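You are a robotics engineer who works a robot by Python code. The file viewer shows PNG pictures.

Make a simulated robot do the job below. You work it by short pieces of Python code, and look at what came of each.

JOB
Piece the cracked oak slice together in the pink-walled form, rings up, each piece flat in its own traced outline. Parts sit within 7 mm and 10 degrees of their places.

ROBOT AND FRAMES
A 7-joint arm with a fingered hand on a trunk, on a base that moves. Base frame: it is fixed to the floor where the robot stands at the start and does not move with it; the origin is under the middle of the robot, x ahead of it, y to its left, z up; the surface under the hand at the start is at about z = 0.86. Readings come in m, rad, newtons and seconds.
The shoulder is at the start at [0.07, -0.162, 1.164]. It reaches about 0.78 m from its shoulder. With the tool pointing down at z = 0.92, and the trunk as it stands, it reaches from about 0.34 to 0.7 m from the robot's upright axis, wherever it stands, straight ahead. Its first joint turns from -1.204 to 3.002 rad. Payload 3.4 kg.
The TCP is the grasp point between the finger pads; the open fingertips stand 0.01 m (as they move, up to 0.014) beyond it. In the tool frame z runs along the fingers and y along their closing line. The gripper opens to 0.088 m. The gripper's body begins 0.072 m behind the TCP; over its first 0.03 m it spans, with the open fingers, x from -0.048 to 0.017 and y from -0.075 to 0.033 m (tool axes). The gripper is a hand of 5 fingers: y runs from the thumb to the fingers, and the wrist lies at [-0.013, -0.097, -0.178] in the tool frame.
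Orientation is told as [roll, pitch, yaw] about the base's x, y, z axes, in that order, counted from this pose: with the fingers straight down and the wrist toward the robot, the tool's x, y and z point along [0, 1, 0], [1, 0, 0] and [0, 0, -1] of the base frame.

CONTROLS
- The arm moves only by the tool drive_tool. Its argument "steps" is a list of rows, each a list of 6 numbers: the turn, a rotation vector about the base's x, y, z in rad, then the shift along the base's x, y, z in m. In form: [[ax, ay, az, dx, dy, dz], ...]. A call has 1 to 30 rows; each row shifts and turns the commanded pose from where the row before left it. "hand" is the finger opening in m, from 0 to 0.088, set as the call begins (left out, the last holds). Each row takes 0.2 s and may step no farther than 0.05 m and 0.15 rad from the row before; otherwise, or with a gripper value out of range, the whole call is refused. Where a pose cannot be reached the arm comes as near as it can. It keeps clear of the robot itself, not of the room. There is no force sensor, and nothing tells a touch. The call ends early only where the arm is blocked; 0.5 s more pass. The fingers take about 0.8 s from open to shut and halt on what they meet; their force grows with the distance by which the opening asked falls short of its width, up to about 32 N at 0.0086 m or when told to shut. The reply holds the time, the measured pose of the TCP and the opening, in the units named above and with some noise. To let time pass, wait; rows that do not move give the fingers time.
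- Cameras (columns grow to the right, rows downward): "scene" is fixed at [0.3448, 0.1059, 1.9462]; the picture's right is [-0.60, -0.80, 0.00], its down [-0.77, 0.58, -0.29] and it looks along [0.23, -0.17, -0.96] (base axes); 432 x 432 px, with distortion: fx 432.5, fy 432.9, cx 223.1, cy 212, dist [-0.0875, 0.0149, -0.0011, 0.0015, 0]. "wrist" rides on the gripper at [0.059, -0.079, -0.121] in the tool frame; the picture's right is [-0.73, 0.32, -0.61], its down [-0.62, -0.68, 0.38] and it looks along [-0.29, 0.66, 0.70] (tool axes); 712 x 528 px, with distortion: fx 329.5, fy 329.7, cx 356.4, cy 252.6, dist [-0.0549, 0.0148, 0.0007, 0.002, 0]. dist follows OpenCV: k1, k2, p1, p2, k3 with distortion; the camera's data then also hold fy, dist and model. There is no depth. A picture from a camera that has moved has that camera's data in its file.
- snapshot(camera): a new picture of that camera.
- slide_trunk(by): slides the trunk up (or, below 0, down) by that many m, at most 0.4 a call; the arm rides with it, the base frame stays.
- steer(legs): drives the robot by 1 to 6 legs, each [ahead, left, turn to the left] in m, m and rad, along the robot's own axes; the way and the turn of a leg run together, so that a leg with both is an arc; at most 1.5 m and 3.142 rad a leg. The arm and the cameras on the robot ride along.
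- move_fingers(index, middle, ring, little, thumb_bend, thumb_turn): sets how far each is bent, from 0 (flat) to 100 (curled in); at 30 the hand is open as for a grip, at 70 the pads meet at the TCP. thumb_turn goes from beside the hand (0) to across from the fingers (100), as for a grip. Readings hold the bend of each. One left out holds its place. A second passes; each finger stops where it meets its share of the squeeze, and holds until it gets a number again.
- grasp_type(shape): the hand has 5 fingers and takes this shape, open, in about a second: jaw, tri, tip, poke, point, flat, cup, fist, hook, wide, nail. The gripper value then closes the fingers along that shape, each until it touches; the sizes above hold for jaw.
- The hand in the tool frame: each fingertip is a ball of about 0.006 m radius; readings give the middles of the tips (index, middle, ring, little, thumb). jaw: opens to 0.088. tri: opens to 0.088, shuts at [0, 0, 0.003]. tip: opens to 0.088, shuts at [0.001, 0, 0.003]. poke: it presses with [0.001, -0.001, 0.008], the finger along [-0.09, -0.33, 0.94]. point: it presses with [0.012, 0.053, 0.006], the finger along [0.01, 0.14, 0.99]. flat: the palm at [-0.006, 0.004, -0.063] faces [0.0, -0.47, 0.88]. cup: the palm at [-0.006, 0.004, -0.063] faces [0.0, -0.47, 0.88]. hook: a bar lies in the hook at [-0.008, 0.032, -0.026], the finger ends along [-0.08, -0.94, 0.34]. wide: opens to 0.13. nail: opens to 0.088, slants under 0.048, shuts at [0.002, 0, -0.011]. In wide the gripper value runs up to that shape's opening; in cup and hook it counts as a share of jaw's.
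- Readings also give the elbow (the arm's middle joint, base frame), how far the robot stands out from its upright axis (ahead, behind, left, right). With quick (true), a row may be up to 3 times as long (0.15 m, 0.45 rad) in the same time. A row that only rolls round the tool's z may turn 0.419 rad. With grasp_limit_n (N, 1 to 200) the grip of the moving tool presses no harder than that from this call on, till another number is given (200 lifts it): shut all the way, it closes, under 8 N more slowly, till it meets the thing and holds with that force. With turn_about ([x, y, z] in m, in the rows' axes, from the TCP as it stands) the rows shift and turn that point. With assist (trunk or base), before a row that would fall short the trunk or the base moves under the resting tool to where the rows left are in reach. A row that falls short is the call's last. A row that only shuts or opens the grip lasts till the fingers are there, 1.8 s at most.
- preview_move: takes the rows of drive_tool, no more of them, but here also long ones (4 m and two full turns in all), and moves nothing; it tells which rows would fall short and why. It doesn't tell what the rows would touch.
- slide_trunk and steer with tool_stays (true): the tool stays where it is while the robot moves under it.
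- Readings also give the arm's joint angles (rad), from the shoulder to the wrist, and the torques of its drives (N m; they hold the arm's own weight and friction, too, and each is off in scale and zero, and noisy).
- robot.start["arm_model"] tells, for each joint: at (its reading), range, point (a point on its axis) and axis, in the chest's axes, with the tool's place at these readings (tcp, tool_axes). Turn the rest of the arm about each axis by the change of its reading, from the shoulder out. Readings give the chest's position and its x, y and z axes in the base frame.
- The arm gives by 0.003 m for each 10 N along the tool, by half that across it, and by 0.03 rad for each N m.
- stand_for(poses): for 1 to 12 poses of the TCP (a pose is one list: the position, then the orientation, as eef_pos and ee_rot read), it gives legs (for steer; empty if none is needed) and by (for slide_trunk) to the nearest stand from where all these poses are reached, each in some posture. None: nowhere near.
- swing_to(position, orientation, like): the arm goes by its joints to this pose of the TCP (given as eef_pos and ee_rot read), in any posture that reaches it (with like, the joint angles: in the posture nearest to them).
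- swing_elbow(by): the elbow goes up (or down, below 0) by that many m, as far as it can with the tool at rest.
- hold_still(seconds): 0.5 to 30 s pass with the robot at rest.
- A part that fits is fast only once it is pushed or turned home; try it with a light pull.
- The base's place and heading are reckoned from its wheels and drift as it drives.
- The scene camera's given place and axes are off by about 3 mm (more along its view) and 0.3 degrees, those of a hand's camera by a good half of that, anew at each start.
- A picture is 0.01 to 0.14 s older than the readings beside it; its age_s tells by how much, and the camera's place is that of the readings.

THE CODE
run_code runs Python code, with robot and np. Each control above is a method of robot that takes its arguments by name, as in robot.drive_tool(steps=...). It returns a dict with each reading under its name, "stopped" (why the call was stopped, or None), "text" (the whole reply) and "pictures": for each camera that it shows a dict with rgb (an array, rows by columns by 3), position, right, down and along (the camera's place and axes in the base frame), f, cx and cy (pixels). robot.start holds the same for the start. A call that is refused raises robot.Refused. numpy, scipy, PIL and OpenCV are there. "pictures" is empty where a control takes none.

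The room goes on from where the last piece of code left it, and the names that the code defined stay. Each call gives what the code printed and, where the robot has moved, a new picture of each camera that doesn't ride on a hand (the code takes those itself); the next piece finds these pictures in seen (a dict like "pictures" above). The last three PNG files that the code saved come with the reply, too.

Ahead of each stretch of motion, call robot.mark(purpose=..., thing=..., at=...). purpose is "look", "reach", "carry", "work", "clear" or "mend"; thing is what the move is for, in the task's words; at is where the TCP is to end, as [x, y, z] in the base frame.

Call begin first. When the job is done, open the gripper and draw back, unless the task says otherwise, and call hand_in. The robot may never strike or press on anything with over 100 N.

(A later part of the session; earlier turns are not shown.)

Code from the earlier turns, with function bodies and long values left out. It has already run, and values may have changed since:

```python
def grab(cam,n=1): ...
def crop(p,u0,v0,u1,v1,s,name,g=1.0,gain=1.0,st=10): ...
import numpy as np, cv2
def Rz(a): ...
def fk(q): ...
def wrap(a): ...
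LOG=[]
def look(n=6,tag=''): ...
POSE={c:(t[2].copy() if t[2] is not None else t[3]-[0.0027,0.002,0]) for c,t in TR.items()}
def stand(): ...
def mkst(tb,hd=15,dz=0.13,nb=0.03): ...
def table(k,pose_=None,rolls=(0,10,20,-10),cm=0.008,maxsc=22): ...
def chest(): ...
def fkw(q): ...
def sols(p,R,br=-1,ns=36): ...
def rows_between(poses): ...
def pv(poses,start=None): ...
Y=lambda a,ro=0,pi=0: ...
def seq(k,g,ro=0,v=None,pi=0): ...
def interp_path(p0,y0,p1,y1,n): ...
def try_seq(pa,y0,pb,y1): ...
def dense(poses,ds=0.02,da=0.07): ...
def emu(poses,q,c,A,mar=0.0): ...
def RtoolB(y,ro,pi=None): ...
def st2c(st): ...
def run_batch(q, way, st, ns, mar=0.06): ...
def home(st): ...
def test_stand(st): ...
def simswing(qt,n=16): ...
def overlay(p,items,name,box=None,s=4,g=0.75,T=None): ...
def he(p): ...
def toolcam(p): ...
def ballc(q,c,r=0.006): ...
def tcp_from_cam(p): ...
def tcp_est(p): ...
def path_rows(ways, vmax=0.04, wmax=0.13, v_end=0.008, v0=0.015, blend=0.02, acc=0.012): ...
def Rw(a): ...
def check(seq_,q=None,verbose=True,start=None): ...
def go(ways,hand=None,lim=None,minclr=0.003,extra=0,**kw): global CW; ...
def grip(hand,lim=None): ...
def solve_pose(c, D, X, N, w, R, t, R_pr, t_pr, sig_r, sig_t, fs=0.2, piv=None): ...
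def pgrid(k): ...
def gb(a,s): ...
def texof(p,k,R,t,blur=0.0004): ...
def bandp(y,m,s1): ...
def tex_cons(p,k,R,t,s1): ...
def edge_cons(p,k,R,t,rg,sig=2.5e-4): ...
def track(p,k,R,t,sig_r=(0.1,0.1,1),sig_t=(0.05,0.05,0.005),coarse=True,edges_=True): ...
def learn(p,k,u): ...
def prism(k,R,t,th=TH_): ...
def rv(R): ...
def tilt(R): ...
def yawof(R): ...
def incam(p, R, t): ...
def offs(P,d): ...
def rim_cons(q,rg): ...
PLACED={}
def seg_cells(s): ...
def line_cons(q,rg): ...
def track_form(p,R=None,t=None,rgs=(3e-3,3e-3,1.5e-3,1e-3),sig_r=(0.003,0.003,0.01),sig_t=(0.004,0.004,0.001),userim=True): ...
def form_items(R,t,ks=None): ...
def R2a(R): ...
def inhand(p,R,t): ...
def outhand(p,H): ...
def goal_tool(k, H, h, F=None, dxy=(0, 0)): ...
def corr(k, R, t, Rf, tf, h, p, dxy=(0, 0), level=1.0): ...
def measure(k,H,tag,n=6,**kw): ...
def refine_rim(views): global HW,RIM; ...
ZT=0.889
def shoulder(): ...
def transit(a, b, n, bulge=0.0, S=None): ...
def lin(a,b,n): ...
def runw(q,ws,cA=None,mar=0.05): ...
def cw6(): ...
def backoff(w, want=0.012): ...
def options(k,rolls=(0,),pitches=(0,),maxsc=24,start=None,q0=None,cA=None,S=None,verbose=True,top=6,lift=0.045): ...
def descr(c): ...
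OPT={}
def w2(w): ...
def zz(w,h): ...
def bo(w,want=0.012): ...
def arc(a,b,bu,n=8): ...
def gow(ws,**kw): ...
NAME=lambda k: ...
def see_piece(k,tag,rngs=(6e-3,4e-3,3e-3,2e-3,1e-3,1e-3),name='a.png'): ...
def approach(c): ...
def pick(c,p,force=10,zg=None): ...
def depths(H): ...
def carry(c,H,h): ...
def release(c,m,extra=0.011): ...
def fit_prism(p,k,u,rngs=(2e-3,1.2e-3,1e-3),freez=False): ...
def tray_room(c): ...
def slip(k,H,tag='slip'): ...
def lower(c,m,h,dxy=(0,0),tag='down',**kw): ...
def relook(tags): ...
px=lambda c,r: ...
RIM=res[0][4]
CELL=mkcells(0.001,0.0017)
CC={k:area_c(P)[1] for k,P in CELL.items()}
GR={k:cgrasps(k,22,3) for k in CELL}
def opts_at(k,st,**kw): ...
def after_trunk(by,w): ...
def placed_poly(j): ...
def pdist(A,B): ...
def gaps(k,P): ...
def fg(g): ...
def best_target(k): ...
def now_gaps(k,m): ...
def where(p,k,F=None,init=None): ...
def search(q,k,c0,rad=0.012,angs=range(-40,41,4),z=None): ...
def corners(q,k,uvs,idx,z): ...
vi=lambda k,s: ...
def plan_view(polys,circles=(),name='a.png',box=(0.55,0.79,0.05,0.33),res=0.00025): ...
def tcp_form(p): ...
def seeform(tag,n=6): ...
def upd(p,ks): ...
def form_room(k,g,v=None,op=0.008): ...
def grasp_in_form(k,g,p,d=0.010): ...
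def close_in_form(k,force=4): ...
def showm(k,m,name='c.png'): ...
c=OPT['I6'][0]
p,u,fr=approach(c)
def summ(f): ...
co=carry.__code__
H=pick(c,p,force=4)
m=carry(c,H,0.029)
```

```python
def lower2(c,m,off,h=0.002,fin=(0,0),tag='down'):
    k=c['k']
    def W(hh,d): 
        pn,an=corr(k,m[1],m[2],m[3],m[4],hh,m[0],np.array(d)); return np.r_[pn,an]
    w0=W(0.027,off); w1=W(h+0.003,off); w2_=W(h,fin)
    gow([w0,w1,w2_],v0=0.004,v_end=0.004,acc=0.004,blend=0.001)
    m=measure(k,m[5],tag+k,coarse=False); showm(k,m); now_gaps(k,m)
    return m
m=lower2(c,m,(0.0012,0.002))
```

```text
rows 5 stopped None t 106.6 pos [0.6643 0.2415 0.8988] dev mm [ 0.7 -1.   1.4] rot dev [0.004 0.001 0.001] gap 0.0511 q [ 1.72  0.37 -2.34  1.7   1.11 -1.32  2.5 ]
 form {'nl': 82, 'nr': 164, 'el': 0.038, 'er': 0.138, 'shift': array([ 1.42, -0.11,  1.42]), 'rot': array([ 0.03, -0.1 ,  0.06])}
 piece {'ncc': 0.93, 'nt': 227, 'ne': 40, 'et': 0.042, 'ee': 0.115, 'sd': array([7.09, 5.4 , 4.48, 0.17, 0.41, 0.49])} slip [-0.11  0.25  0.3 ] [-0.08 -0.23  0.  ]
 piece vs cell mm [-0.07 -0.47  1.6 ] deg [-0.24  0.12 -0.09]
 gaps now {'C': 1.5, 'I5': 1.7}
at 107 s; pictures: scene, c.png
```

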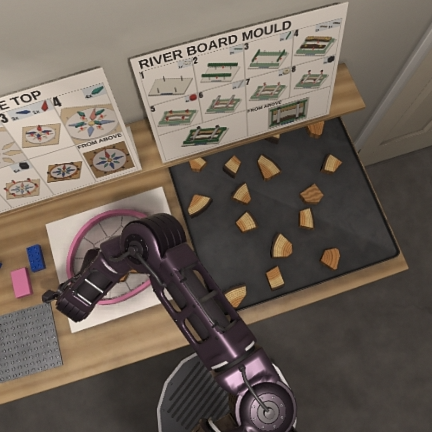

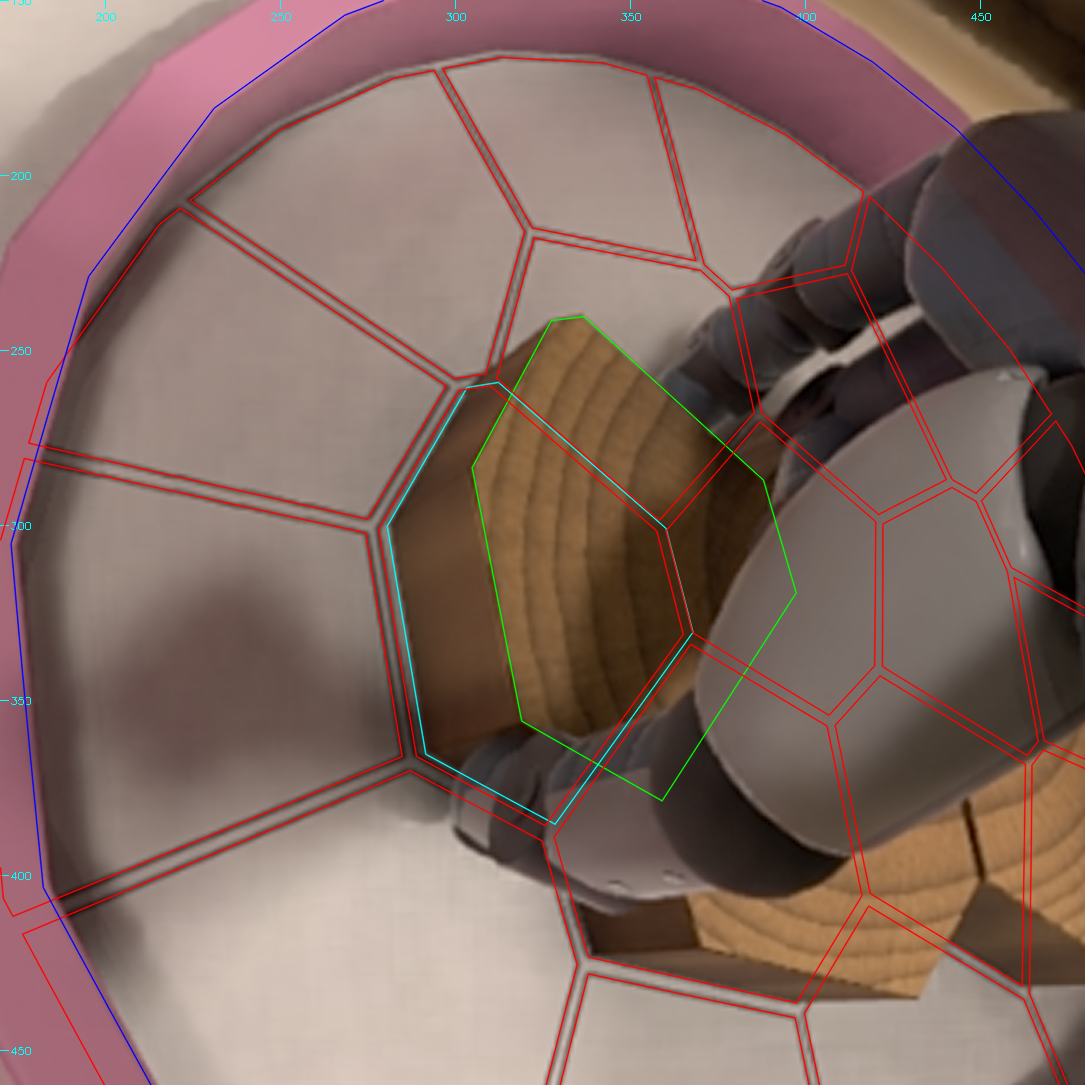

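```python
p=release(c,m)
for k in CELL:
    if k in PLACED: continue
    print(k,[ (int(g['a']),round(g['w']*1e3),round(float(g['dev'])),sorted(g['bl'])) for g in GR[k][:8]], len(GR[k]))
```

```text
grip t 108.0 None gap 0.0667 index [-0.0002  0.0377  0.0039] thumb [-0.0002 -0.0391  0.0035] bend [40.0, 94.0, 96.0, 97.0, 39.0, 100.0] pos [0.6643, 0.2416, 0.8991]
 form {'nl': 81, 'nr': 165, 'el': 0.031, 'er': 0.129, 'shift': array([ 1.37, -0.  ,  1.5 ]), 'rot': array([ 0.04, -0.1 ,  0.06])}
 lies {'ncc': 0.92, 'nt': 240, 'ne': 41, 'et': 0.041, 'ee': 0.159, 'sd': array([6.33, 5.06, 4.27, 0.14, 0.34, 0.42])} off mm [-0.26 -0.55 -0.19] deg [0.31 0.39 0.02]
I1 [(12, 45, 20, ['C', 'O1']), (-168, 45, 20, ['C', 'O1']), (15, 45, 21, ['C', 'O1']), (-165, 45, 21, ['C', 'O1']), (42, 46, 19, ['C', 'O12']), (-138, 46, 19, ['C', 'O12']), (45, 46, 16, ['C', 'O12']), (-135, 46, 16, ['C', 'O12'])] 42
I2 [(0, 50, 12, ['I3', 'O2']), (-180, 50, 12, ['I3', 'O2']), (3, 50, 9, ['I3', 'O2']), (-177, 50, 9, ['I3', 'O2']), (6, 49, 6, ['I3', 'O2']), (-174, 49, 6, ['I3', 'O2']), (9, 49, 3, ['I3', 'O2']), (-171, 49, 3, ['I3', 'O2'])] 54
I3 [(54, 42, 20, ['C', 'O5']), (-126, 42, 20, ['C', 'O5']), (57, 41, 17, ['C', 'O5']), (-123, 41, 17, ['C', 'O5']), (60, 41, 14, ['C', 'O5']), (-120, 41, 14, ['C', 'O5']), (63, 41, 11, ['C', 'O5']), (-117, 41, 11, ['C', 'O5'])] 40
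O1 [(0, 40, 9, ['I1', 'W']), (-180, 40, 9, ['I1', 'W']), (3, 40, 9, ['I1', 'W']), (-177, 40, 9, ['I1', 'W']), (6, 40, 12, ['I1', 'W']), (-174, 40, 12, ['I1', 'W']), (9, 40, 15, ['I1', 'W']), (-171, 40, 15, ['I1', 'W'])] 42
O2 [(0, 41, 17, ['I2', 'W']), (-180, 41, 17, ['I2', 'W']), (3, 46, 9, ['I2', 'W']), (-177, 46, 9, ['I2', 'W']), (6, 46, 9, ['I2', 'W']), (-174, 46, 9, ['I2', 'W']), (9, 45, 12, ['I2', 'W']), (-171, 45, 12, ['I2', 'W'])] 36
O3 [(30, 62, 21, ['O2', 'O4']), (-150, 62, 21, ['O2', 'O4']), (33, 61, 18, ['O2', 'O4']), (-147, 61, 18, ['O2', 'O4']), (36, 61, 15, ['O2', 'O4']), (-144, 61, 15, ['O2', 'O4']), (39, 61, 17, ['O2', 'O4']), (-141, 61, 17, ['O2', 'O4'])] 36
O4 [(78, 50, 20, ['I3', 'W']), (-102, 50, 20, ['I3', 'W']), (81, 49, 18, ['I3', 'W']), (-99, 49, 18, ['I3', 'W']), (84, 48, 15, ['I3', 'W']), (-96, 48, 15, ['I3', 'W']), (87, 48, 12, ['I3', 'W']), (-93, 48, 12, ['I3', 'W'])] 28
O5 [(54, 50, 20, ['I3', 'W']), (-126, 50, 20, ['I3', 'W']), (57, 50, 17, ['I3', 'W']), (-123, 50, 17, ['I3', 'W']), (60, 49, 14, ['I3', 'W']), (-120, 49, 14, ['I3', 'W']), (63, 49, 11, ['I3', 'W']), (-117, 49, 11, ['I3', 'W'])] 54
O6 [(36, 40, 20, ['I3', 'I4', 'W']), (-144, 40, 20, ['I3', 'I4', 'W']), (39, 40, 17, ['I4', 'W']), (-141, 40, 17, ['I4', 'W']), (42, 40, 18, ['I4', 'W']), (-138, 40, 18, ['I4', 'W']), (45, 43, 11, ['I3', 'I4', 'W']), (-135, 43, 11, ['I3', 'I4', 'W'])] 22
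O7 [(6, 39, 20, ['I5', 'W']), (-174, 39, 20, ['I5', 'W']), (9, 40, 17, ['I5', 'W']), (-171, 40, 17, ['I5', 'W']), (12, 40, 17, ['I5', 'W']), (-168, 40, 17, ['I5', 'W']), (15, 42, 15, ['I5', 'W']), (-165, 42, 15, ['I5', 'W'])] 36
O8 [(63, 47, 22, ['O7', 'O9']), (-117, 47, 22, ['O7', 'O9']), (66, 47, 19, ['O7', 'O9']), (-114, 47, 19, ['O7', 'O9']), (69, 47, 16, ['O7', 'O9']), (-111, 47, 16, ['O7', 'O9']), (72, 47, 18, ['O7', 'O9']), (-108, 47, 18, ['O7', 'O9'])] 38
O9 [(90, 58, 20, ['I5', 'W']), (-90, 58, 20, ['I5', 'W']), (93, 57, 17, ['I5', 'W']), (-87, 57, 17, ['I5', 'W']), (96, 56, 14, ['I5', 'W']), (-84, 56, 14, ['I5', 'W']), (99, 56, 11, ['I5', 'W']), (-81, 56, 11, ['I5', 'W'])] 44
O10 [(0, 41, 17, ['O11', 'O9']), (-180, 41, 17, ['O11', 'O9']), (3, 41, 20, ['O11', 'O9']), (-177, 41, 20, ['O11', 'O9']), (69, 50, 19, ['I6', 'W']), (-111, 50, 19, ['I6', 'W']), (72, 49, 16, ['I6', 'W']), (-108, 49, 16, ['I6', 'W'])] 40
O11 [(33, 47, 16, ['I6', 'O12', 'W']), (-147, 47, 16, ['I6', 'O12', 'W']), (36, 47, 13, ['I6', 'O12', 'W']), (-144, 47, 13, ['I6', 'O12', 'W']), (39, 46, 16, ['I6', 'W']), (-141, 46, 16, ['I6', 'W']), (42, 46, 13, ['I6', 'W']), (-138, 46, 13, ['I6', 'W'])] 44
O12 [(42, 43, 19, ['I1', 'W']), (-138, 43, 19, ['I1', 'W']), (45, 43, 16, ['I1', 'W']), (-135, 43, 16, ['I1', 'W']), (48, 44, 13, ['I1', 'W']), (-132, 44, 13, ['I1', 'W']), (51, 44, 10, ['I1', 'W']), (-129, 44, 10, ['I1', 'W'])] 22
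at 108 s; pictures: scene, d.png
```

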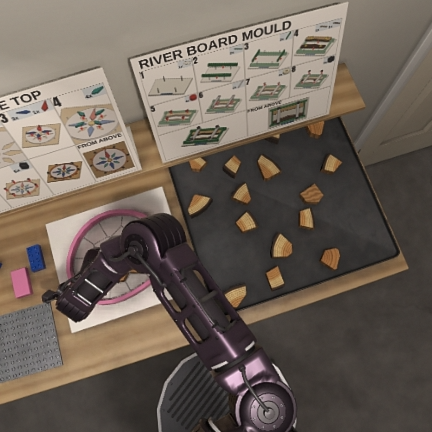

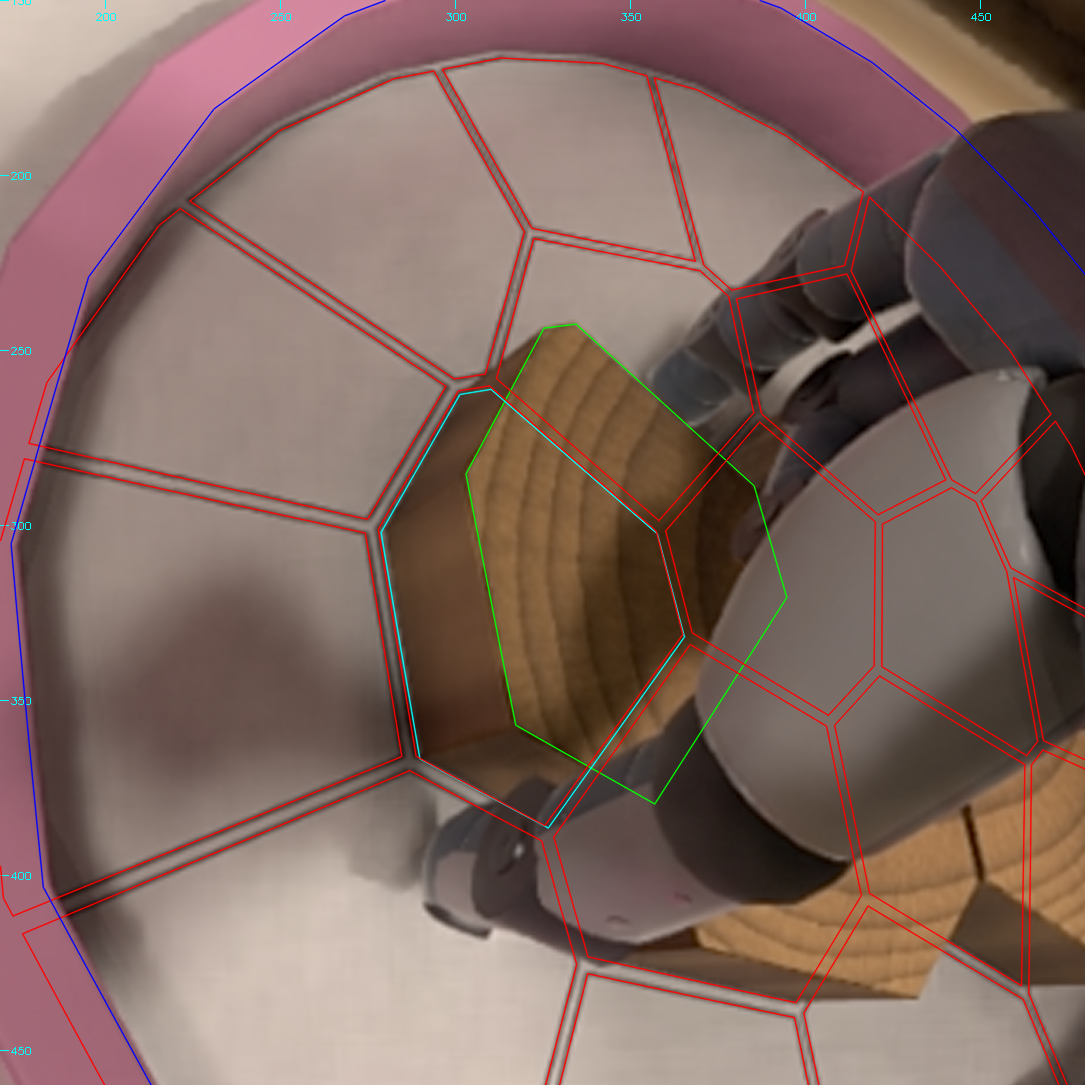

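```python
for k in CELL:
    if k in PLACED: continue
    fam={}
    for g in GR[k]:
        if g['a']<0: continue
        key=tuple(sorted(g['bl']))
        fam.setdefault(key,[]).append(g)
    print(k,'theta %.0f'%np.degrees(POSE[k][2]) if k in POSE else '', POSE[k][:2].round(3) if k in POSE else '')
    for key,gs in fam.items():
        b=min(gs,key=lambda g:g['sc'])
        print('    ',key,'a',[g['a'] for g in gs],'best a=%d w=%.0f dev=%.0f s=%.0f m=%.0f'%(b['a'],b['w']*1e3,b['dev'],b['s']*1e3,b['m']*1e3))
summ(options); summ(form_room)
polys=[(CELL[k],(0,160,0) if k in PLACED else (0,0,0)) for k in CELL]
summ(plan_view)
```

```text
('I3', 'W') a [54, 57, 60, 63, 66, 69, 72, 75, 78, 81] best a=69 w=49 dev=7 s=-0 m=13
     ('I3', 'O4', 'W') a [84] best a=84 w=51 dev=10 s=-2 m=4
     ('I3', 'I4', 'W') a [87] best a=87 w=52 dev=13 s=-0 m=5
     ('I3', 'I4', 'O6', 'W') a [90] best a=90 w=52 dev=16 s=1 m=4
     ('O4', 'O6') a [132, 135, 138, 141, 144, 147, 150, 153, 156, 159, 162, 165, 168, 171] best a=153 w=33 dev=1 s=-0 m=21
O6 theta -23 [ 0.652 -0.05 ]
     ('I3', 'I4', 'W') a [36, 45] best a=45 w=43 dev=11 s=-5 m=9
     ('I4', 'W') a [39, 42, 48, 51, 54, 57, 60, 63] best a=51 w=43 dev=9 s=-3 m=13
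     ('I3', 'O5', 'W') a [168] best a=168 w=50 dev=21 s=-3 m=5
O7 theta 109 [ 0.755 -0.117]
     ('I5', 'W') a [6, 9, 12, 15, 18, 21] best a=15 w=42 dev=15 s=3 m=7
     ('O6', 'O8', 'W') a [78, 90, 93] best a=90 w=53 dev=8 s=7 m=8
     ('O6', 'O8') a [81, 84, 87] best a=87 w=53 dev=11 s=5 m=8
     ('I4', 'O6', 'O8', 'W') a [96, 99] best a=96 w=54 dev=11 s=7 m=5
     ('I4', 'W') a [153, 156, 159, 162] best a=159 w=37 dev=18 s=-0 m=13
O8 theta 77 [ 0.453 -0.25 ]
     ('O7', 'O9') a [63, 66, 69, 72, 75] best a=69 w=47 dev=16 s=-0 m=13
     ('I5', 'W') a [132, 135, 141, 144, 147, 150, 153, 156, 159, 162, 165, 168, 171, 174] best a=159 w=36 dev=6 s=-0 m=17
O9 theta -90 [ 0.437 -0.15 ]
     ('I5', 'W') a [90, 93, 96, 99, 111, 114] best a=99 w=56 dev=11 s=-0 m=8
     ('I5', 'I6', 'W') a [102] best a=102 w=56 dev=8 s=-1 m=6
     ('I6', 'W') a [123, 126, 129, 132, 135, 138, 141, 144, 147, 150, 153, 156, 159, 162] best a=138 w=50 dev=7 s=-0 m=9
     ('I6', 'O10', 'W') a [168] best a=168 w=52 dev=20 s=-1 m=7
O10 theta 180 [ 0.539 -0.122]
     ('O11', 'O9') a [0, 3, 168, 171, 174, 177] best a=177 w=41 dev=14 s=-0 m=18
     ('I6', 'W') a [69, 72, 75, 78, 81, 84, 87, 90, 93, 96, 99, 102, 105, 108] best a=90 w=47 dev=2 s=-0 m=13
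O11 theta 48 [ 0.684 -0.186]
     ('I6', 'O12', 'W') a [33, 36] best a=36 w=47 dev=13 s=-6 m=4
     ('I6', 'W') a [39, 42, 45, 48, 51, 54, 57, 60, 63, 66, 69] best a=51 w=45 dev=4 s=-0 m=8
     ('O10', 'O12') a [141, 144, 147, 150, 153, 156, 159, 162, 165] best a=153 w=33 dev=10 s=-0 m=18
O12 theta 0 [ 0.69  -0.338]
     ('I1', 'W') a [42, 45, 48, 51, 54, 57, 60, 63] best a=51 w=44 dev=10 s=2 m=14
     ('O1', 'O11') a [123, 126, 129] best a=126 w=44 dev=17 s=-0 m=16
## options POSE k [] ->v; lis0 ->C; GR k [] get_iter to L20 ->g; g 'sc' [] maxsc bool(>) to L2 to L1 rolls get_iter to L19 ->ro; pitches get_iter to L18 ->pi; g 'a' [] g 'a' [] 360 + g 'a' [] 360 - tup3 get_iter to L17 ->y1; -135 y1 swap copy bool(<=) to L6 185 bool(<=) to L8 to L7 ; to L5 y1 np .degrees|self v 2 [] call1 + 175 + 360 % 175 - ->y0; y0 y0 360 + y0 360 - tup3 get_iter to L16 ->y0; -190 y0 swap copy bool(<=) to L10 185 bool(<=) to L12 to L11 ; to L12 abs y1 y0 - call1 230 bool(>) to L13 to L9 np .r_ g 'mid' [] CC k [] - R2 v 2 [] call1 .T @ v None 2 binary_slice + ZG np .radians|self y0 ro, pi lis3 call1 tup3 [] ->wa; np .r_ g 'mid' [] ZP np .radians|self y1 ro, pi lis3 call1 tup3 [] ->wb; (0.0, 1.0) get_iter to L15 ->bu; C .append|self dict g wa wb ro, pi bu ('wa', 'wb', 'roll', 'pitch', 'bulge') call6 call1 ; to L14 end_for ; to L9 end_for ; to L5 end_for ; to L4 end_for ; to L3 end_for ; to L1 end_for ; C to_bool to L21 lis0 return_value np .array|self C get_iter c swap lis0 swap get_iter to L23 ->c; c 'wa' [] list_append to L22 end_for ; swap ->c; call1 ->WA; np .array|self C get_iter c swap lis0 swap get_iter to L25 ->c; c 'wb' [] list_append to L24 end_for ; swap ->c; call1 ->WB; np .array|self C get_iter c swap lis0 swap get_iter to L27 ->c; c 'bulge' [] list_append to L26 end_for ; swap ->c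; call1 ->bu; np .minimum|self shelf_clear WA None None sli2 None 3 sli2 tup2 [] RtoolB WA None None sli2 3 None sli2 tup2 [] .T call0 call2 shelf_clear WB None None sli2 None 3 sli2 tup2 [] lis0 (0, 0, 0.028) list_extend + RtoolB WB None None sli2 3 None sli2 tup2 [] .T call0 call2 call2 0.006 > ->ok; zip C ok call2 get_iter c o swap lis0 swap get_iter to L30 unpack_sequence ->c; ->o; o to_bool to L29 to L28 c list_append to L28 end_for ; ->C; ->c; ->o; WA ok [] WB ok [] bu ok [] ->bu; ->WB; ->WA; len C call1 ->N; N to_bool to L31 lis0 return_value <c> make_function ->z; np .tile|self start to L32 cw6 call0 to L33 start N 1 tup2 call2 ->s0; backoff z s0 max s0 (0, 2) [] 0.945 call2 call2 call1 ->s1; backoff z WA 0.965 call2 call1 ->ha; backoff z WA 0.94 call2 call1 ->la; backoff z WB 0.947 call2 call1 ->hb; np .tile|self q0 to L34 ST 'joint angles' [] to L35 q0 N 1 tup2 call2 ->q; runw q lin s0 s1 2 call3 transit s1 ha 22 bu S call5 + lin ha z WA 0.915 call2 2 call3 + WA lis1 + cA call3 unpack_sequence ->q1; ->e1; ->c1; ->m1; ->t1; ->z1; runw q1 z WA 0.905 call2 lis1 la lis1 + transit la hb 22 bu S call5 + z WB ZP 0.03 + call2 WB lis2 + cA call3 unpack_sequence ->q2; ->e2; ->c2; ->m2; ->t2; ->z2; enumerate C call1 get_iter to L43 unpack_sequence ->i; ->c; 'W' c 'bl' [] contains_op to L37 2 to L39 c 'bl' [] set PLACED call1 & to_bool to L38 1 to L39 0 ->drop; c .update|self e1 i [] e2 i [] min c1 i [] c2 i [] call2 min m1 i [] m2 i [] call2 t1 i [] t2 i [] + drop q1 i [] q2 i [] min z1 i [] z2 i [] call2 <c> call9 ; max e1 i [] e2 i [] call2 0.0015 < copy to_bool to L40 ; c 'clr' [] 0.004 > copy to_bool to L40 ; c 'ez' [] 1.02 > c 'ok' ->[]; c 'sc' [] 5 min drop 1 call2 * + 2 drop 2 == * + abs c 'roll' [] call1 0.3 * + abs c 'pitch' [] call1 0.8 * + c 'trav' [] 0.7 * + 30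 max 0 0.2 c 'mar' [] - call2 * + c 'ok' [] to_bool to L41 0 to L42 100 1000 max e1 i [] e2 i [] call2 * + + c 'cost' ->[]; to L36 end_for ; C .sort|self <c> make_function ('key',) call1 ; verbose to_bool to L49 lis0 ->shown; C get_iter to L48 ->c; any c tup1 <c> make_function closure shown get_iter call0 call1 to_bool to L45 to L44 c 'ok' [] to_bool to L46 shown to_bool to L46 ; C return_value shown .append|self c 'wb' [] 3 [] call1 ; descr c call1 ; len shown call1 top bool(>=) to L47 to L44 ; C return_value end_for ; C return_value swap ; swap ->c; reraise swap ; swap ->c; reraise swap ; swap ->c; reraise swap ; swap ->o; ->c; reraise
## form_room v to L1 INF k [] to L2 v ->v; np .radians|self g 'a' [] call1 v 2 [] + ->a; np .array|self np .cos|self a call1 np .sin|self a call1 lis2 call1 ->d, g; 'mid' [] CC k [] - R2 v 2 [] call1 .T @ v None 2 binary_slice + ->m; INF get_iter j swap map0 swap get_iter to L5 ->j, j; k bool(!=) to L4 to L3 j place j INF j [] call2 map_add to L3 end_for ; ->polys; ->j; polys .update|self PLACED get_iter j swap map0 swap get_iter to L8 ->j, j; k bool(!=) to L7 to L6 j placed_poly j call1 map_add to L6 end_for ; swap ->j; call1 ; (1, -1) get_iter s e swap lis0 swap get_iter to L12 ->s; 0 op tup2 get_iter get_iter to L11 ->e, m; s, d * g 'w' [] 2 / 0.006 + e + * + list_append to L10 end_for ; to L9 end_for ; ->pts; ->s; ->e; min polys .items|self call0 get_iter j P x swap lis0 swap get_iter to L16 unpack_sequence ->j, P; pts get_iter get_iter to L15 ->x; round segd P, x call2 0.008 - 4 call2 j tup2 list_append to L14 end_for ; to L13 end_for ; swap ->x; ->P; ->j; pts get_iter x swap lis0 swap get_iter to L18 ->x; round segd RIM x call2 unary_negative 0.008 - 4 call2 'W' tup2 list_append to L17 end_for ; swap ->x; + call1 return_value swap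 ; swap ->j; reraise swap ; swap ->j; reraise swap ; swap ->e; ->s; reraise swap ; swap ->x; ->P; ->j; reraise swap ; swap ->x; reraise
## plan_view box unpack_sequence ->x0; ->x1; ->y0; ->y1; np .full|self int x1 x0 - res / call1 int y1 y0 - res / call1 3 tup3 255 np .uint8 call3 ->o; res x1 y1 tup3 <c> make_function closure ->f; polys get_iter to L2 unpack_sequence ->P, col; cv2 .polylines|self o, f np .asarray|self P call1 call1 lis1 True col 1 cv2 .LINE_AA 3 call7 ; to L1 end_for ; circles get_iter to L4 unpack_sequence ->c_, r_; ->col; cv2 .circle|self o tuple <c> make_function f np .asarray|self c_ call1 None [] call1 0 [] get_iter call0 call1 int r_ res / 8 * call1 col 1 cv2 .LINE_AA 3 call7 ; to L3 end_for ; Image .fromarray|self o call1 .save|self name call1 ; None
at 108 s; pictures: none, as the robot has not moved
```

```python
for k in ['I1','I2','I3','O1','O2','O3','O4','O5']:
    fam={}
    for g in GR[k]:
        if g['a']<0: continue
        fam.setdefault(tuple(sorted(g['bl'])),[]).append(g)
    print(k,'theta %.0f'%np.degrees(POSE[k][2]), POSE[k][:2].round(3))
    for key,gs in fam.items():
        b=min(gs,key=lambda g:g['sc'])
        print('    ',key,'a %d..%d'%(gs[0]['a'],gs[-1]['a']),'best a=%d w=%.0f dev=%.0f s=%.0f m=%.0f'%(b['a'],b['w']*1e3,b['dev'],b['s']*1e3,b['m']*1e3))
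from PIL import Image
res=0.00025;x0,x1,y0,y1=0.55,0.79,0.05,0.33
o=np.full((int((x1-x0)/res),int((y1-y0)/res),3),255,np.uint8)
f=lambda P:np.c_[(y1-P[:,1])/res,(x1-P[:,0])/res].astype(np.int32)
for k in CELL:
    if k in PLACED: cv2.fillPoly(o,[f(CELL[k])],(230,190,120))
    cv2.polylines(o,[f(CELL[k])],True,(0,0,0),1,cv2.LINE_AA); q=f(CC[k][None])[0]; cv2.putText(o,k,(int(q[0])-20,int(q[1])+8),0,0.8,(0,0,200),2)
cv2.polylines(o,[f(RIM)],True,(230,80,160),2,cv2.LINE_AA)
Image.fromarray(o).save('a.png')
s=grab('scene',8)
crop(s,160,100,410,330,4.5,'b.png',g=0.8)
```

```text
I1 theta 0 [ 0.632 -0.435]
     ('C', 'O1') a 12..15 best a=12 w=45 dev=20 s=-0 m=11
     ('C', 'O12') a 42..51 best a=48 w=47 dev=16 s=2 m=9
     ('C', 'I2', 'O12') a 63..63 best a=63 w=49 dev=20 s=-7 m=5
     ('I2', 'O12') a 66..81 best a=72 w=49 dev=11 s=-6 m=8
     ('I2', 'I6', 'O1', 'O2') a 117..135 best a=135 w=53 dev=2 s=6 m=4
     ('C', 'I2', 'I6', 'O1', 'O2') a 141..141 best a=141 w=53 dev=6 s=9 m=4
     ('I6', 'O1') a 153..156 best a=153 w=47 dev=21 s=-0 m=9
I2 theta 0 [ 0.495 -0.3  ]
     ('I3', 'O2') a 0..177 best a=12 w=49 dev=0 s=-1 m=8
     ('I1', 'O3') a 81..105 best a=93 w=43 dev=10 s=-4 m=8
     ('C', 'O3') a 117..123 best a=120 w=42 dev=19 s=-0 m=9
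     ('C', 'I3', 'O2', 'O3') a 171..171 best a=171 w=52 dev=21 s=7 m=4
     ('C', 'I3', 'O2') a 174..174 best a=174 w=51 dev=18 s=6 m=5
I3 theta -37 [ 0.339 -0.233]
     ('C', 'O5') a 54..72 best a=69 w=40 dev=6 s=-0 m=13
     ('C', 'O4', 'O5') a 75..84 best a=75 w=41 dev=12 s=-0 m=11
     ('I2', 'I4', 'O3', 'O4') a 132..159 best a=147 w=49 dev=5 s=-0 m=4
     ('I2', 'I4', 'O3', 'O4', 'O6') a 165..165 best a=165 w=51 dev=20 s=9 m=4
O1 theta 19 [ 0.531 -0.401]
     ('I1', 'W') a 0..177 best a=3 w=40 dev=9 s=-0 m=18
     ('O12', 'O2') a 90..108 best a=99 w=44 dev=12 s=-0 m=16
O2 theta 5 [0.411 0.012]
     ('I2', 'W') a 0..177 best a=177 w=41 dev=15 s=-0 m=18
     ('O1', 'O3') a 66..72 best a=69 w=51 dev=18 s=-0 m=9
     ('I1', 'I2', 'O1', 'W') a 132..150 best a=135 w=52 dev=16 s=-0 m=4
O3 theta -28 [ 0.625 -0.26 ]
     ('O2', 'O4') a 30..42 best a=36 w=61 dev=15 s=-0 m=10
     ('I2', 'W') a 93..123 best a=108 w=48 dev=7 s=8 m=16
     ('I2', 'I3', 'O4', 'W') a 147..159 best a=159 w=59 dev=22 s=-0 m=4
O4 theta 97 [ 0.607 -0.158]
     ('I3', 'W') a 78..108 best a=99 w=47 dev=1 s=-6 m=7
     ('I3', 'O5', 'W') a 111..135 best a=132 w=45 dev=20 s=-4 m=7
O5 theta -80 [ 0.383 -0.089]
     ('I3', 'W') a 54..81 best a=69 w=49 dev=7 s=-0 m=13
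     ('I3', 'O4', 'W') a 84..84 best a=84 w=51 dev=10 s=-2 m=4
     ('I3', 'I4', 'W') a 87..87 best a=87 w=52 dev=13 s=-0 m=5
     ('I3', 'I4', 'O6', 'W') a 90..90 best a=90 w=52 dev=16 s=1 m=4
     ('O4', 'O6') a 132..171 best a=153 w=33 dev=1 s=-0 m=21
at 108 s; pictures: a.png, b.png
```

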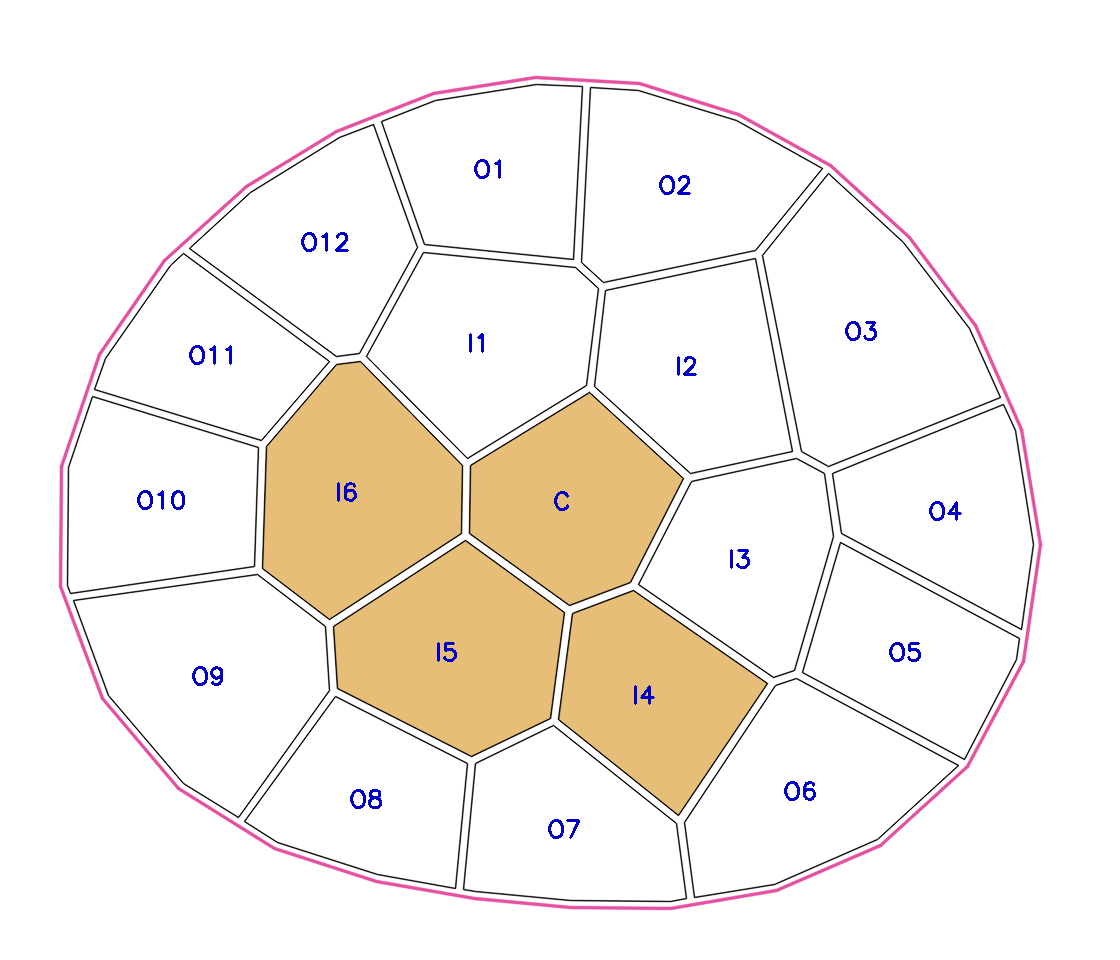

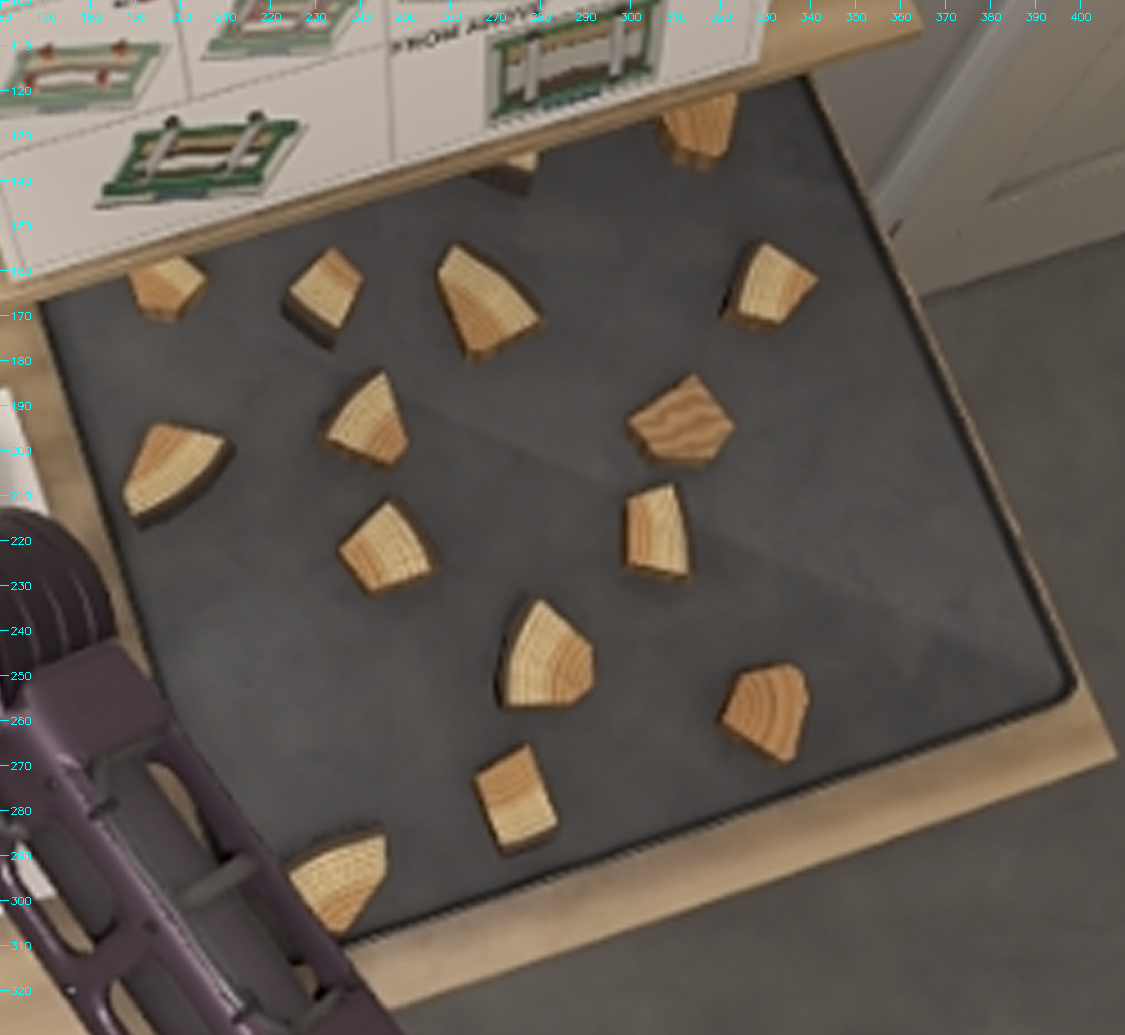

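```python
import time
t0=time.time()
for k in ['I3','O5','O9','O8','O6','O4']:
    OPT[k]=options(k,top=5)
    print('--',time.time()-t0)
```

```text
I3  ok  pick   32 place   69 ro   0 pi   0 bu 1 dev  6 sc  6 s  0 w 40 drop 1 clr  57 mar 0.05 trav  8.1 err   0   0 cost 21.2 ['C', 'O5']
-- 0.4720633029937744
O5  ok  pick   58 place  138 ro   0 pi   0 bu 1 dev 13 sc 13 s  0 w 33 drop 0 clr   4 mar 0.05 trav  8.5 err   0   0 cost 24.4 ['O4', 'O6']
O5  ok  pick    4 place   84 ro   0 pi   0 bu 1 dev 10 sc 18 s -2 w 51 drop 2 clr  61 mar 0.05 trav  8.3 err   0   0 cost 36.1 ['I3', 'O4', 'W']
-- 1.3045732975006104
O9  ok  pick   48 place  138 ro   0 pi   0 bu 1 dev  7 sc  7 s  0 w 50 drop 2 clr  42 mar 0.05 trav  8.5 err   0   0 cost 24.9 ['I6', 'W']
O9  ok  pick    9 place   99 ro   0 pi   0 bu 1 dev 11 sc 11 s  0 w 55 drop 2 clr  73 mar 0.05 trav  7.5 err   0   0 cost 28.2 ['I5', 'W']
O9  ok  pick   69 place  159 ro   0 pi   0 bu 1 dev 16 sc 22 s  9 w 54 drop 2 clr  30 mar 0.05 trav  8.7 err   0   0 cost 40.5 ['I6', 'W']
-- 1.9433560371398926
O8  ok  pick   56 place  -21 ro   0 pi   0 bu 1 dev  5 sc  5 s  0 w 36 drop 2 clr  34 mar 0.05 trav 12.7 err   0   0 cost 26.1 ['I5', 'W']
-- 2.356818199157715
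O6  ok  pick   25 place   48 ro   0 pi   0 bu 1 dev  8 sc 11 s -4 w 42 drop 2 clr  13 mar 0.05 trav  5.8 err   0   0 cost 26.6 ['I4', 'W']
-- 2.721761703491211
O4  ok  pick   22 place  -75 ro   0 pi   0 bu 1 dev  6 sc 14 s -9 w 47 drop 2 clr  19 mar 0.05 trav  9.8 err   0   0 cost 32.6 ['I3', 'W']
-- 3.1076619625091553
at 108 s; pictures: none, as the robot has not moved
```

```python
c=OPT['I3'][0]; descr(c)
p,u,fr=approach(c); print(tray_room(c))
```

```text
I3  ok  pick   32 place   69 ro   0 pi   0 bu 1 dev  6 sc  6 s  0 w 40 drop 1 clr  57 mar 0.05 trav  8.1 err   0   0 cost 21.2 ['C', 'O5']
rows 19 stopped None t 113.1 pos [ 0.3405 -0.2312  0.968 ] dev mm [0.2 1.1 3. ] rot dev [ 0.003 -0.004  0.002] gap 0.0668 q [ 1.66  2.51 -1.83  1.72  2.1  -1.12 -1.28]
 prism [-0.05  0.17] deg -0.02 grow 0.02 fit 0.71 0.09
seen I3 [ 0.3378 -0.2299 -0.6633] moved mm [-1.   2.7] deg -0.6 fit 1.00 0.11 free z 0.8888 bark 0.0
(np.float64(0.0525836450177528), 'O9')
at 113 s; pictures: scene, a.png
```

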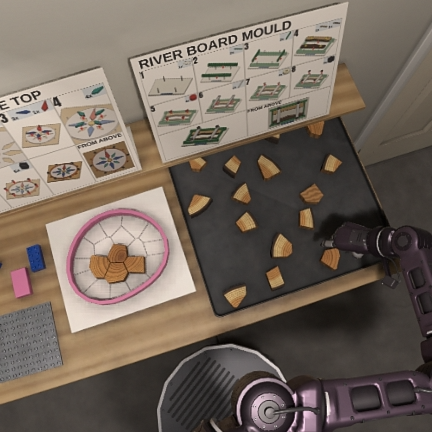

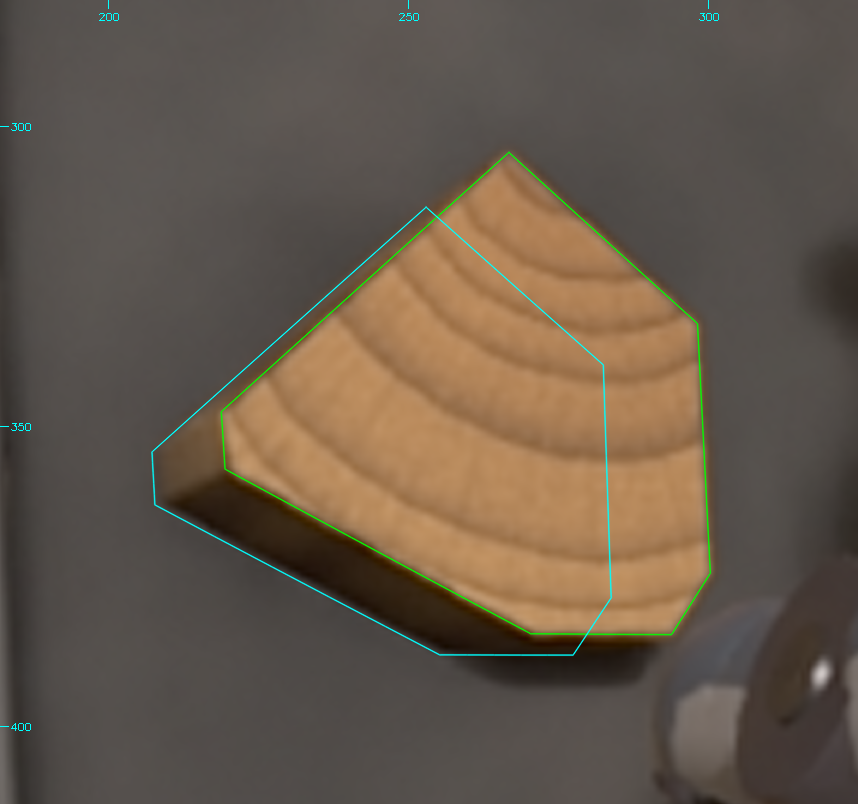

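```python
H=pick(c,p,force=4,d=0.0085)
```

```text
rows 5 stopped None t 114.5 pos [ 0.3394 -0.2309  0.8841] dev mm [0.4 0.3 2.4] rot dev [ 0.003 -0.002  0.   ] gap 0.0589 q [ 1.78  2.47 -2.1   1.6   2.09 -0.97 -1.42]
grip t 116.0 None gap 0.0353 index [-0.0006  0.0232  0.0048] thumb [ 0.0003 -0.0252  0.0037] bend [53.0, 95.0, 97.0, 98.0, 53.0, 100.0] pos [0.3394, -0.231, 0.8844]
 held {'ncc': 0.75, 'nt': 52, 'ne': 28, 'et': 0.146, 'ee': 0.205, 'sd': array([16.66, 15.75, 10.8 ,  0.83,  0.14,  1.13])} moved mm [ 4.   0.1 -0.9] deg 2.1 tilt [-1.35  1.21] depth mm [10.1  8.5]
at 116 s; pictures: scene, b.png
```

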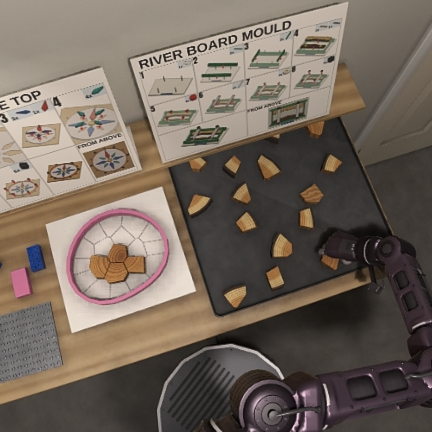

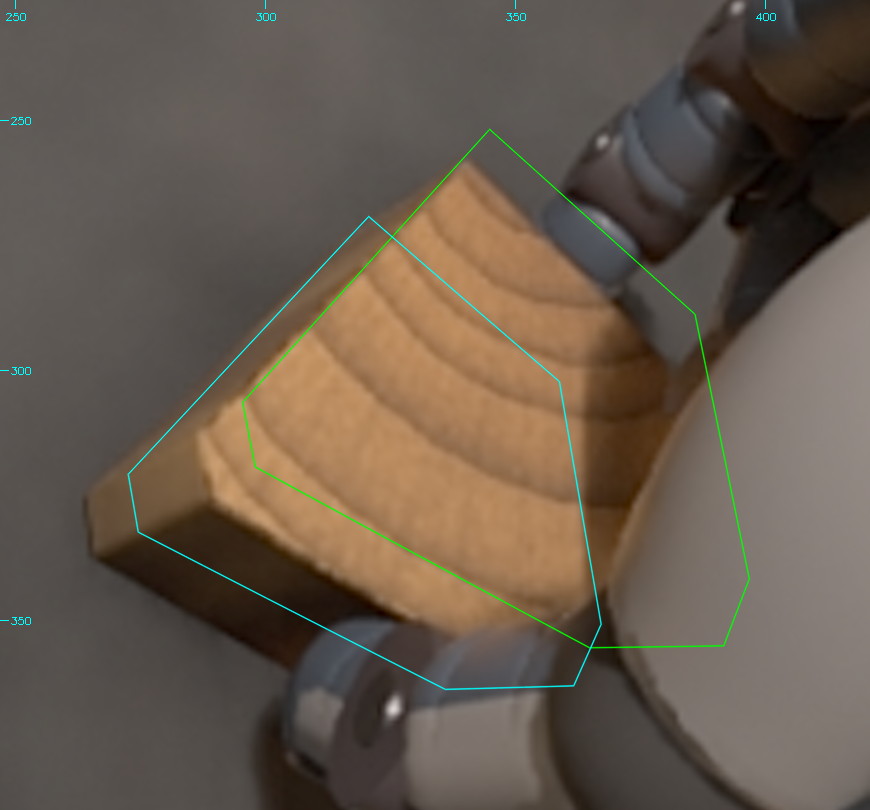

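```python
summ(look); summ(track)
print(type(LOG),len(LOG), LOG[-1].keys() if isinstance(LOG[-1],dict) else type(LOG[-1]))
```

```text
## look grab 'wrist' n call2 ->p; ST .items|self call0 get_iter k v swap map0 swap get_iter to L3 unpack_sequence ->k, v; k ('pictures', 'text') contains_op to L2 to L1 k, v map_add to L1 end_for ; swap ->v; ->k; p 'r' ->[]; tag, p 'tag' ->[]; p 'rgb' [] .astype|self np .float32 call1 p 'rgb' ->[]; LOG .append|self p call1 ; p return_value swap ; swap ->v; ->k; reraise
## track R .copy|self call0 t .copy|self call0 ->t_pr, R_pr; coarse to_bool to L1 (0.001, 0.002) lis1 4 * to L2 lis0 (0.0007, 0.0015) lis1 2 * + (0.00045, 0.001) lis1 4 * + get_iter to L7 unpack_sequence ->s1, rg; tex_cons p, k R, t s1 call5 unpack_sequence ->D, X; ->N, w; ->ncc; len w call1 ->nt; edges_ to_bool to L6 edge_cons p, k R, t rg call5 ->e_; zip D, X N, w tup4 e_ call2 get_iter a b swap lis0 swap get_iter to L5 unpack_sequence ->a; ->b; np .concatenate|self a b lis2 call1 list_append to L4 end_for ; swap ->b; ->a; unpack_sequence ->D, X; ->N, w; solve_pose p 'position' [] D, X N, w R, t R_pr, t_pr np .array|self sig_r call1 np .array|self sig_t call1 s1 500 * ('fs',) call12 unpack_sequence ->R, t; ->e; ->sd; to L3 end_for ; R, t dict round ncc 2 call2 nt 2 // len w call1 nt - round float np .median|self np .abs|self e nt 2 // nt binary_slice call1 call1 call1 3 call2 len w call1 nt bool(>) to L8 round float np .median|self np .abs|self e nt None binary_slice call1 call1 call1 3 call2 to L9 None sd 1000.0 * .round|self 2 call1 ('ncc', 'nt', 'ne', 'et', 'ee', 'sd') call6 tup3 return_value swap ; swap ->b; ->a; reraise
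<class 'list'> 41 dict_keys(['position', 'right', 'down', 'along', 'f', 'cx', 'cy', 'fy', 'dist', 'model', 'age_s', 'rgb', 'pstd', 'r', 'tag'])
at 116 s; pictures: none, as the robot has not moved
```

```python
track0=track
def track(p,k,R,t,sig_r=(0.1,0.1,1),sig_t=(0.05,0.05,0.005),coarse=True,edges_=True):
    best=None
    starts=[(0,0,False),(0,0,True)] if not coarse else [(0,0,True),(0,0,False)]
    starts+=[(dx,dy,False) for dx,dy in [(1.5,0),(-1.5,0),(0,1.5),(0,-1.5),(3,0),(-3,0),(0,3),(0,-3),(2,2),(-2,2),(2,-2),(-2,-2)]]
    for dx,dy,co in starts:
        try: R1,t1,inf=track0(p,k,R,t+[dx*1e-3,dy*1e-3,0],sig_r,sig_t,co,edges_)
        except Exception as e: continue
        sc=inf['nt']*inf['ncc']+2*inf['ne']
        if best is None or sc>best[0]: best=(sc,R1,t1,inf)
        if inf['ncc']>=0.88 and inf['et']<0.07 and inf['nt']>=90 and inf['ne']>=15: break
    return best[1:]
def rehold(k):
    p=LOG[-1]; v=POSE[k]
    R,t,info=track(p,k,Rz(v[2]),np.r_[v[:2],ZT],sig_r=(0.02,0.02,1),sig_t=(0.05,0.05,0.002))
    H=inhand(p,R,t); print(info,((t-np.r_[v[:2],ZT])*1e3).round(1),np.degrees(wrap(yawof(R)-v[2])),tilt(R),depths(H).round(1))
    overlay(p,prism(k,R,t),'b.png',s=5,g=0.65); return H
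H=rehold('I3')
```

```text
{'ncc': 0.98, 'nt': 180, 'ne': 42, 'et': 0.03, 'ee': 0.097, 'sd': array([7.36, 8.19, 4.33, 0.43, 0.06, 0.6 ])} [-1.3 -1.7 -1.6] 0.08691719780380207 [-0.3  -0.32] [9.4 8. ]
at 116 s; pictures: b.png
```

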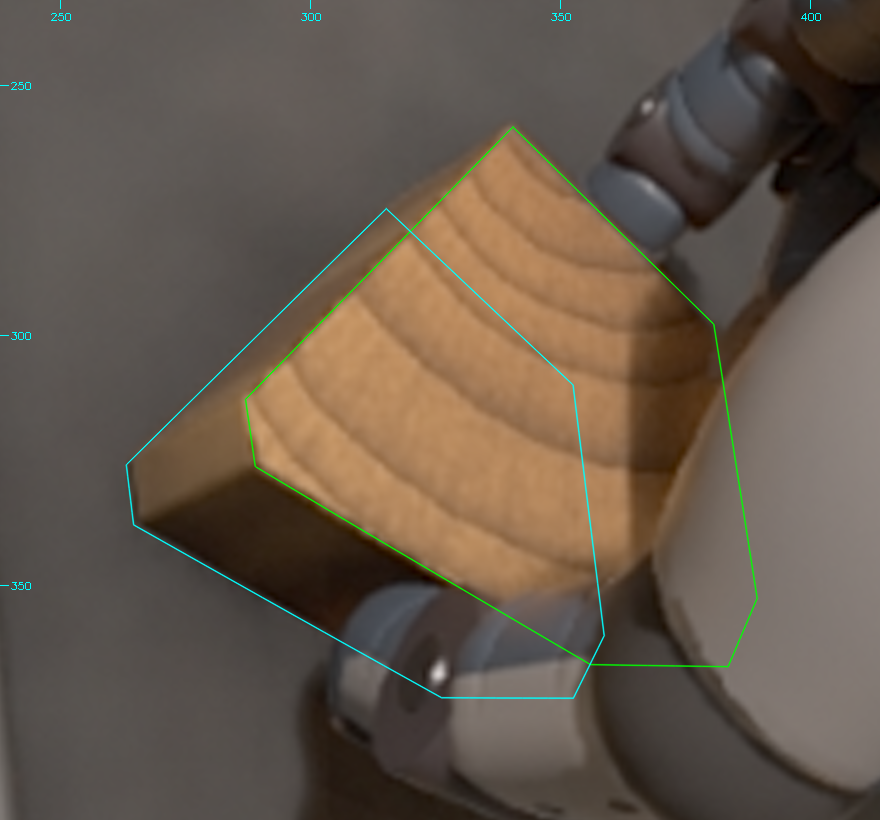

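```python
m=carry(c,H,0.030); now_gaps('I3',m)
```

```text
rows 18 stopped None t 120.2 pos [0.6553 0.1427 0.93  ] dev mm [ 2.5 -1.1  2.2] rot dev [0.001 0.004 0.003] gap 0.0346 q [ 1.66  1.11 -2.1   1.68  2.01 -0.56 -0.7 ]
 form {'nl': 79, 'nr': 250, 'el': 0.03, 'er': 0.212, 'shift': array([ 0.88,  1.05, -0.13]), 'rot': array([-0.02,  0.23, -0.  ])}
 piece {'ncc': 0.98, 'nt': 189, 'ne': 40, 'et': 0.033, 'ee': 0.171, 'sd': array([9.05, 7.75, 4.14, 0.39, 0.3 , 0.67])} slip [0.01 0.33 0.44] [-0.12  0.14 -0.6 ]
 piece vs cell mm [ 2.99 -0.61 31.18] deg [0.35 0.2  0.77]
 gap 0.0346 depth [9.  6.6]
 gaps now {'C': 0.7, 'I4': 4.7}
at 120 s; pictures: scene, c.png
```

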